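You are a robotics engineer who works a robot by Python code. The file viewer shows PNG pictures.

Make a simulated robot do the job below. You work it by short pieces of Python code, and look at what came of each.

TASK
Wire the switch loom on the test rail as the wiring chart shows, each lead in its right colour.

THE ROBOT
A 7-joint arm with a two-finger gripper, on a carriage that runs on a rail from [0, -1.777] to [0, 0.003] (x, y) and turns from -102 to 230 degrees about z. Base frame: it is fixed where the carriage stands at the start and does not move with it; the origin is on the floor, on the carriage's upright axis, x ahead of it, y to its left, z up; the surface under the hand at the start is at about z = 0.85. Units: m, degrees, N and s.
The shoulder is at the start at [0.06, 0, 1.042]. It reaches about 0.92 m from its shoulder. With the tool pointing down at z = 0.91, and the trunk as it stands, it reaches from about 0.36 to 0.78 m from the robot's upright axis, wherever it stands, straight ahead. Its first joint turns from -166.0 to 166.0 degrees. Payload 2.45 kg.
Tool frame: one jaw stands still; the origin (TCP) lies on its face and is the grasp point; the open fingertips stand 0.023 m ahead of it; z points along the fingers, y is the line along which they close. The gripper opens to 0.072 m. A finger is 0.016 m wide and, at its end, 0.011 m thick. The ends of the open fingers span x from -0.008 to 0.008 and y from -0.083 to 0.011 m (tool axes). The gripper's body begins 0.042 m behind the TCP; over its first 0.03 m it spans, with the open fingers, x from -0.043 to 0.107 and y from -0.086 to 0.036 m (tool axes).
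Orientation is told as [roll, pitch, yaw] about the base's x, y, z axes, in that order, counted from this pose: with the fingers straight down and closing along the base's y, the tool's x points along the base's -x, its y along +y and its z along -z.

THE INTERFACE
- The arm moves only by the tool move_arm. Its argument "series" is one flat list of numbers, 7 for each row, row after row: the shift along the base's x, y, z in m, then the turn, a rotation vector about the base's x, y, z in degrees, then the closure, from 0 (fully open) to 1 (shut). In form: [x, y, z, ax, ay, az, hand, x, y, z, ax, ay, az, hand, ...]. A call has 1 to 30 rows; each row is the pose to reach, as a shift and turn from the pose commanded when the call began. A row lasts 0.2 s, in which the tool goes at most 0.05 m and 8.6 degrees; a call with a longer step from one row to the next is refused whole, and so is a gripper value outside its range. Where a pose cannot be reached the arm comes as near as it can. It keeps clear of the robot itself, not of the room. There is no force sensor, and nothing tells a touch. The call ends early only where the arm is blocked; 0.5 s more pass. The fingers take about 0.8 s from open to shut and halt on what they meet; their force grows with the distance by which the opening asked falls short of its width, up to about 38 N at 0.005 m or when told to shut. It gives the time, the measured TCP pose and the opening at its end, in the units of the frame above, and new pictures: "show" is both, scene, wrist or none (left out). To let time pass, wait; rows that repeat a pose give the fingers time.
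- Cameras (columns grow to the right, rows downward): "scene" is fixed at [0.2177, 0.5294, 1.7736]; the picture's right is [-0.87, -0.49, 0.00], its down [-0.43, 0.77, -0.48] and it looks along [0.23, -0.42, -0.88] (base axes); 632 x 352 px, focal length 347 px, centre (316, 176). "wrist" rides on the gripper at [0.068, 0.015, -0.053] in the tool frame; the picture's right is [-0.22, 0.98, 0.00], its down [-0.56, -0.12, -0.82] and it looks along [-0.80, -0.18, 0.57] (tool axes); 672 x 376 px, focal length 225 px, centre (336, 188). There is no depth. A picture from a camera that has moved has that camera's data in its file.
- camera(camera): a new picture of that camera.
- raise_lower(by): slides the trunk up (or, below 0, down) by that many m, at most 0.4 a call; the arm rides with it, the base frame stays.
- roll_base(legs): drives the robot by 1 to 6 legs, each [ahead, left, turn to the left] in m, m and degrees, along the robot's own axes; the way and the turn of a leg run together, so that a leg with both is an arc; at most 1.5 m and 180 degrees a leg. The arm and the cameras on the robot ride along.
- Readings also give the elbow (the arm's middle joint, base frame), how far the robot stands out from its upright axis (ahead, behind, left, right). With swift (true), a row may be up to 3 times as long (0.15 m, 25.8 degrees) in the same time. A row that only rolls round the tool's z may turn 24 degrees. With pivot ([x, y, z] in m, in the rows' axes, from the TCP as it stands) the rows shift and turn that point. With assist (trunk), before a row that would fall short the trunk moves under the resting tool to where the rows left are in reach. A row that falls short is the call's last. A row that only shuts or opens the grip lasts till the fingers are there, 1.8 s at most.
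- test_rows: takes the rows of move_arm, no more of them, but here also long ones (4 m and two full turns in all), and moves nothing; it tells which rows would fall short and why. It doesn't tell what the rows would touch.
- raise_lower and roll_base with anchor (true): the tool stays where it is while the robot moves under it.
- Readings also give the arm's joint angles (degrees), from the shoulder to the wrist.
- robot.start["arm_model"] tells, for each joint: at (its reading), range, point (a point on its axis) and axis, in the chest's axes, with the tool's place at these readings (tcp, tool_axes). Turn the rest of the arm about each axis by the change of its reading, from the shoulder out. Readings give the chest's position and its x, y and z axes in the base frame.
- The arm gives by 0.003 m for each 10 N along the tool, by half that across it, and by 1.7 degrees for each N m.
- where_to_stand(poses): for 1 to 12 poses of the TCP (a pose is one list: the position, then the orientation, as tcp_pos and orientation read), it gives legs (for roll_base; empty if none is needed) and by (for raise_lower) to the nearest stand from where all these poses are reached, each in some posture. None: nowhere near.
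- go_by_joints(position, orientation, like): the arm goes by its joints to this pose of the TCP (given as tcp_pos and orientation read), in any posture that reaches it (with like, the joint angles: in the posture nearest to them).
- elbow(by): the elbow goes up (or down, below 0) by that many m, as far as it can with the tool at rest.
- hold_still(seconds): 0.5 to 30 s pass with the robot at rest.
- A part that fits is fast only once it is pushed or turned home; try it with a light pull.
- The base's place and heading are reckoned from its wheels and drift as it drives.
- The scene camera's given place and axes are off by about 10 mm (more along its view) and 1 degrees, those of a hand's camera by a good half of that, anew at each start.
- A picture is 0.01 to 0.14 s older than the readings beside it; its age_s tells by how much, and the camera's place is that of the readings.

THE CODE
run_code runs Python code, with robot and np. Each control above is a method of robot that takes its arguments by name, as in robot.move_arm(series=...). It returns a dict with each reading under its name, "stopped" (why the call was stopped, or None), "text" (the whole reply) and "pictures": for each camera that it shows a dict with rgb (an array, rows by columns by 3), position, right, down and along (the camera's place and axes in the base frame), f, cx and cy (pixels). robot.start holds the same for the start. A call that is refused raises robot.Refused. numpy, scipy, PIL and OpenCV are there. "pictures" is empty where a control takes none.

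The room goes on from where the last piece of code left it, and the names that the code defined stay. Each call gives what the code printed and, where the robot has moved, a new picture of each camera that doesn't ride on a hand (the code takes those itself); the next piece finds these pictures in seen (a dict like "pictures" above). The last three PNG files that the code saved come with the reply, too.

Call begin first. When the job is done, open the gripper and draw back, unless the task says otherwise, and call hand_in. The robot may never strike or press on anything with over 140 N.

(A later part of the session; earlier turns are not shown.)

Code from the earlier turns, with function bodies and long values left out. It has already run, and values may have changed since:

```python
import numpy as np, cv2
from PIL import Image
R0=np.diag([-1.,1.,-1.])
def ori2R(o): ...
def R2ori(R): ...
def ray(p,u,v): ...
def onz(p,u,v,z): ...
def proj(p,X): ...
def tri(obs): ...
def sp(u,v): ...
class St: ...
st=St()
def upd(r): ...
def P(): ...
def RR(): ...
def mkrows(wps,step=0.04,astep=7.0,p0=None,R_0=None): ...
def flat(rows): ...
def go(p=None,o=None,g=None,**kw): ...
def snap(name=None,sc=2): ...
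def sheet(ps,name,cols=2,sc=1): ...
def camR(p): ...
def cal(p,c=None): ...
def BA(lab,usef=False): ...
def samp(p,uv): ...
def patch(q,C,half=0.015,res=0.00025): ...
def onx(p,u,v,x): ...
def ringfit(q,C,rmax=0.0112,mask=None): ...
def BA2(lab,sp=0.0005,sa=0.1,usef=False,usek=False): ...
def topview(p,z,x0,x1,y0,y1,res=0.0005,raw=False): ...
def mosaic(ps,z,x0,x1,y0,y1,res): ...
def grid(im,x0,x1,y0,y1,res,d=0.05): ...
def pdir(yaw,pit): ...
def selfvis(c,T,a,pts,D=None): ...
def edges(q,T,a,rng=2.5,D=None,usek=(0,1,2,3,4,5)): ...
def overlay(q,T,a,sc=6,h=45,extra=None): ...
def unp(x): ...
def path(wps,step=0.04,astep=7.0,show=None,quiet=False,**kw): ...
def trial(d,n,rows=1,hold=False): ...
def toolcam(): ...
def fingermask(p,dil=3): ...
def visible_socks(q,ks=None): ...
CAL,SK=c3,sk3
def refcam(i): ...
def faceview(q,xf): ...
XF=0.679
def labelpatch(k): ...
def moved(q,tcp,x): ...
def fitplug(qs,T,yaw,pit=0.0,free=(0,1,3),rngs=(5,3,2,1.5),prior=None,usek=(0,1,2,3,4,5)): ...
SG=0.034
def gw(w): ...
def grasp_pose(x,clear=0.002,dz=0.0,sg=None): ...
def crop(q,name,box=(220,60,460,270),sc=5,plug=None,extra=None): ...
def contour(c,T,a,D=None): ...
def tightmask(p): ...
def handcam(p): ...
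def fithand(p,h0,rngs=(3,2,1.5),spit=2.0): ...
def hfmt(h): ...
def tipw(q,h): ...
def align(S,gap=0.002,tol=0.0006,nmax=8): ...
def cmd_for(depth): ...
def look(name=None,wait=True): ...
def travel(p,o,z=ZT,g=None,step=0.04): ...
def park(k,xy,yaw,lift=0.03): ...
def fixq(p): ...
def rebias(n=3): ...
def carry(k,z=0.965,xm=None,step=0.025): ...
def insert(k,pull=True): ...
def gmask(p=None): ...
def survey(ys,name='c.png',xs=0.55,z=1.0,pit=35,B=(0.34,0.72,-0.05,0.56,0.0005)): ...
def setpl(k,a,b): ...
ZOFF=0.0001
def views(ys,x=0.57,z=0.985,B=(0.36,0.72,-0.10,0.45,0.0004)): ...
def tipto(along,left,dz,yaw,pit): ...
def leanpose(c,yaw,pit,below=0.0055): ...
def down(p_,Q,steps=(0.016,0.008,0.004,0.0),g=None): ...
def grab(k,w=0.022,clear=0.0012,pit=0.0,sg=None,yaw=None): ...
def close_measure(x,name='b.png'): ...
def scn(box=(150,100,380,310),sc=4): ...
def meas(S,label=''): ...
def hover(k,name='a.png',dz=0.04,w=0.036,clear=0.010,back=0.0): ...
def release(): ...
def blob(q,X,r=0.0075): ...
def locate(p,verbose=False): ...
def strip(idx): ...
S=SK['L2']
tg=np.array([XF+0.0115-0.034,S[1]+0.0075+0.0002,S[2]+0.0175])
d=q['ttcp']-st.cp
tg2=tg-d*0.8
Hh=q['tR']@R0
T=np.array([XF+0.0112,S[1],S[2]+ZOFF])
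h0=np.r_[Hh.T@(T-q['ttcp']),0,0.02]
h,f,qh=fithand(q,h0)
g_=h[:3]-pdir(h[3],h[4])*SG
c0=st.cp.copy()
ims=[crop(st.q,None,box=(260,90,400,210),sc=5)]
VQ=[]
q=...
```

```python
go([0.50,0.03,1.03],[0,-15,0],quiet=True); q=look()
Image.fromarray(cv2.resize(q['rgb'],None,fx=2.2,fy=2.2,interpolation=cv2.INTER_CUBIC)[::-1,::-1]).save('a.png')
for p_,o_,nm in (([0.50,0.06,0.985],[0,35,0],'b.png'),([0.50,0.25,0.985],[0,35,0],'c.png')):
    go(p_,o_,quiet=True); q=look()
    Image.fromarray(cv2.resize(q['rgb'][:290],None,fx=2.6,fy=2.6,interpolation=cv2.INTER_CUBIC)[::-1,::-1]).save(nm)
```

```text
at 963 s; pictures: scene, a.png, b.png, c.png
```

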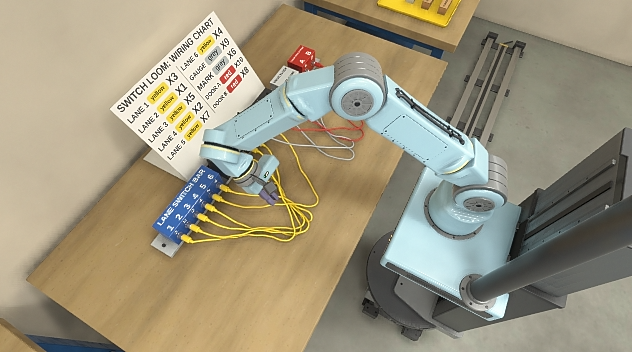

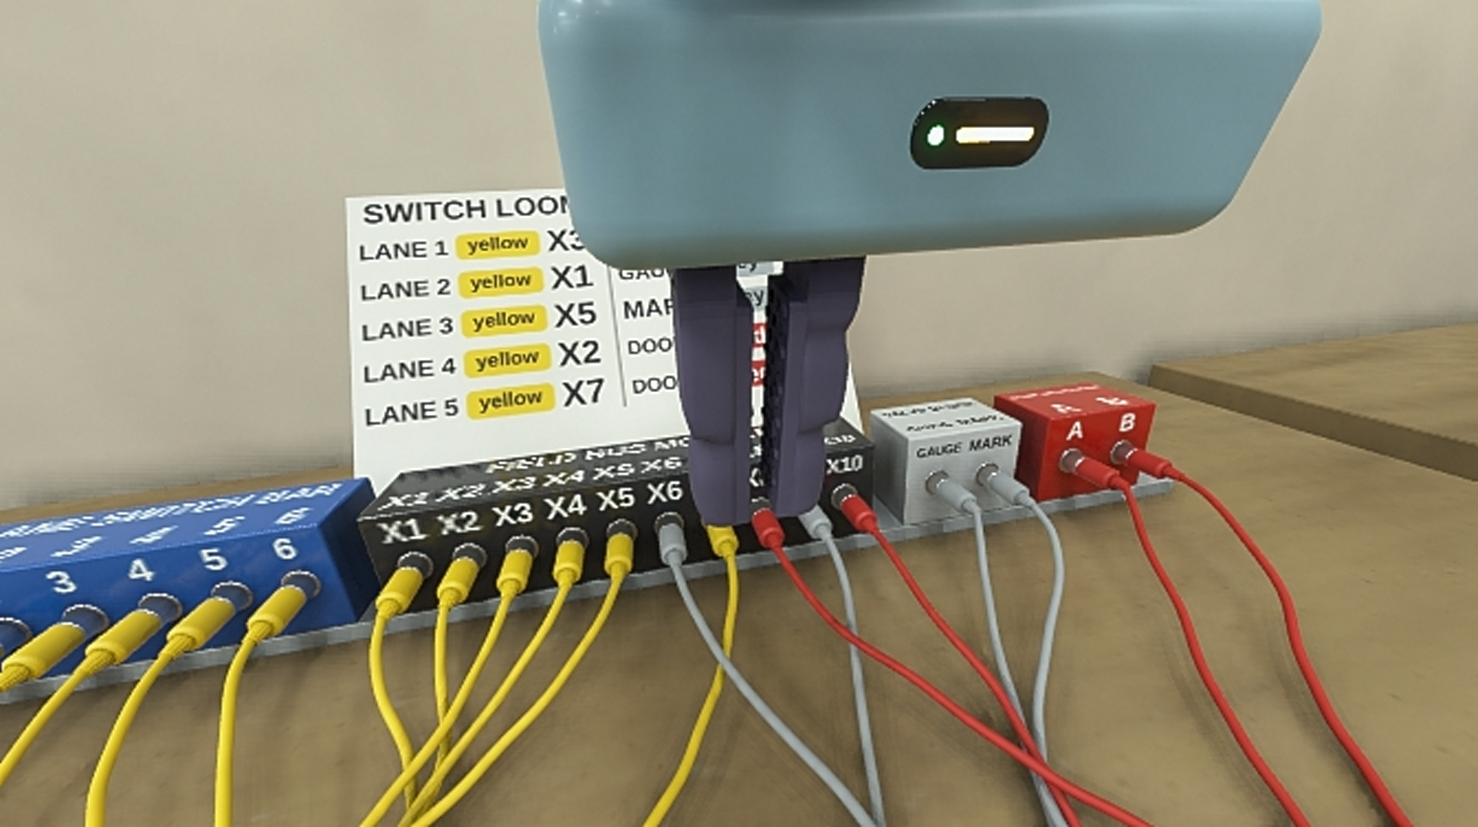

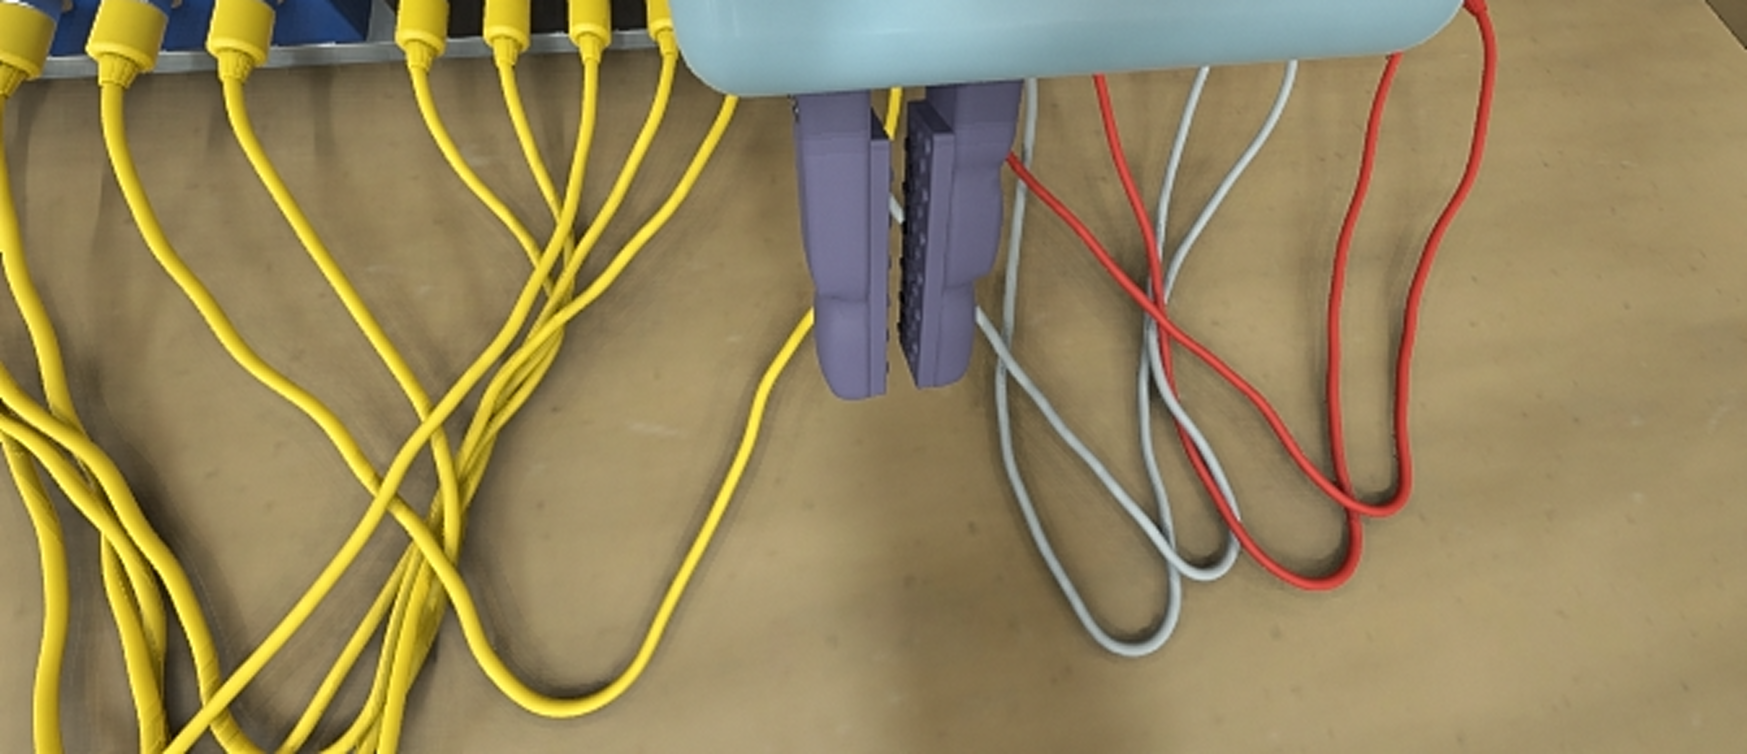

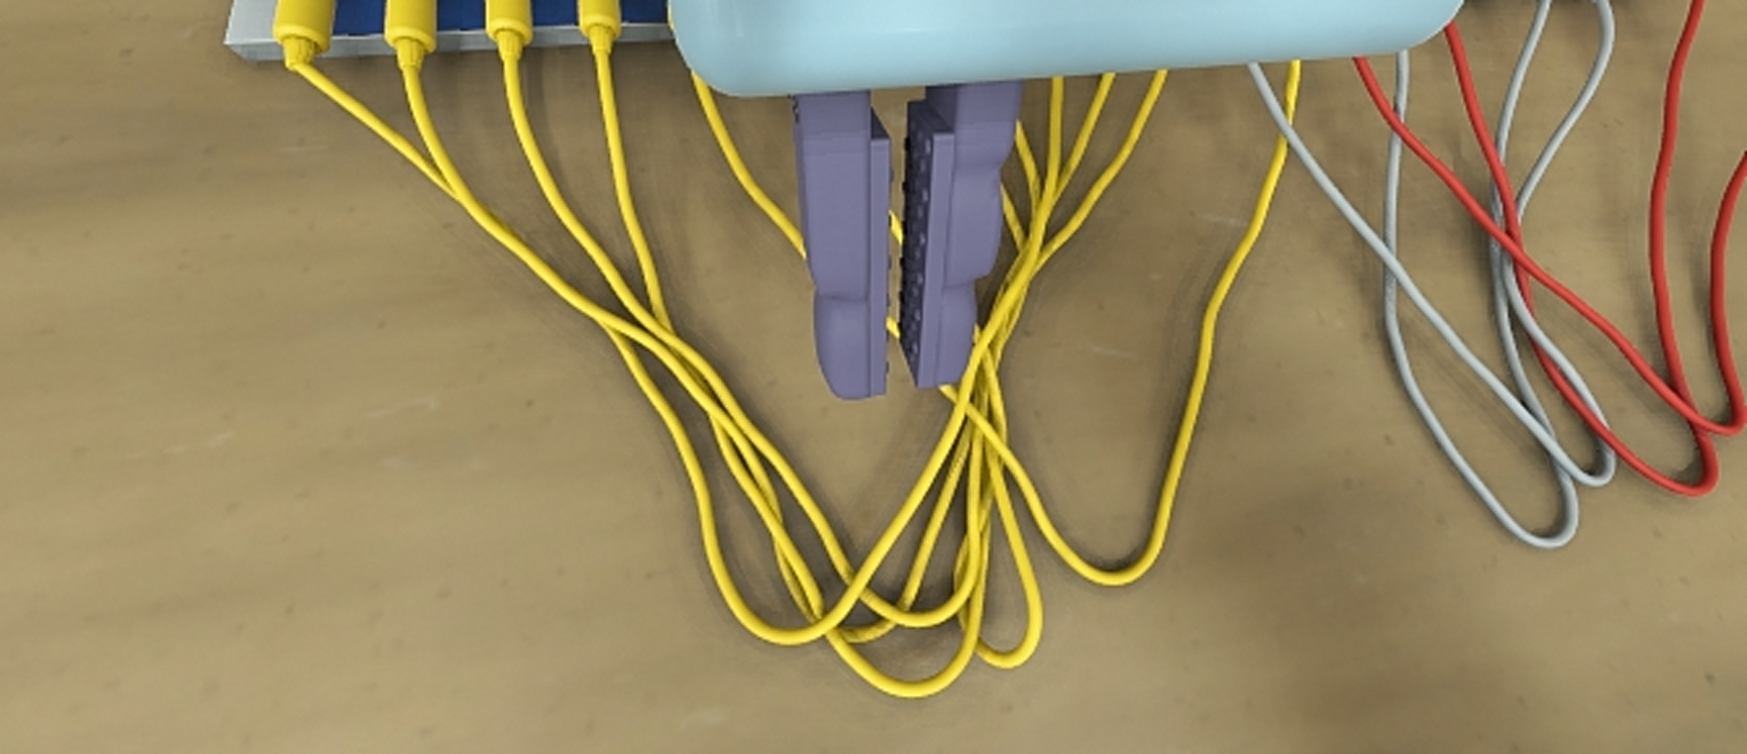

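```python
go([0.48,0.20,1.06],[0,0,0],g=0,quiet=True)
go([0.46,-0.25,1.12],[0,0,0],g=0,quiet=True)
upd(robot.hold_still(seconds=2.0)); print(P(),st.r['grip_width'])
Image.fromarray(scn((90,0,400,280),4)).save('a.png')
```

```text
[ 0.4595 -0.2538  1.1185] 0.0719
at 969 s; pictures: scene, a.png
```

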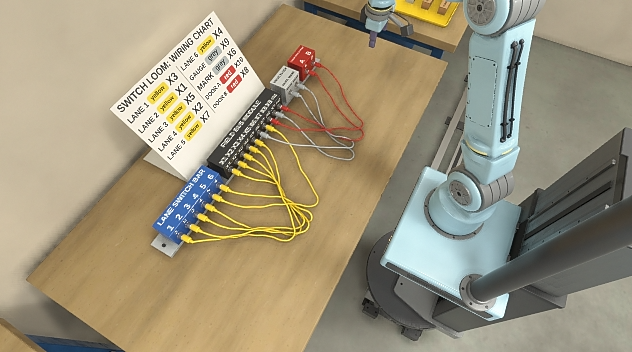

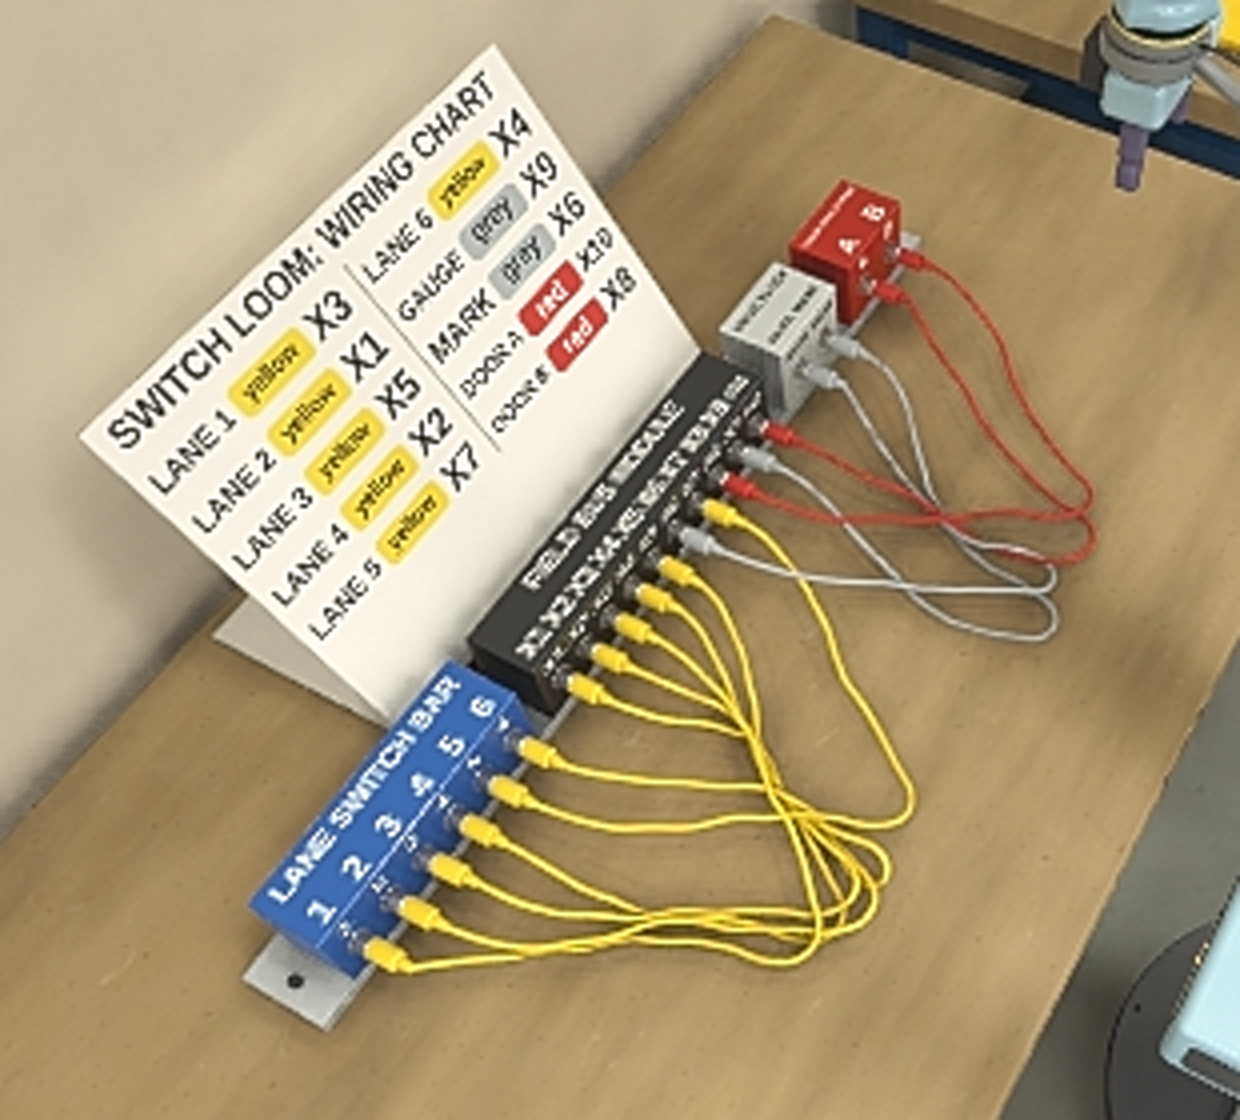

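Request:
hand_in()

```text
Handed in.
```

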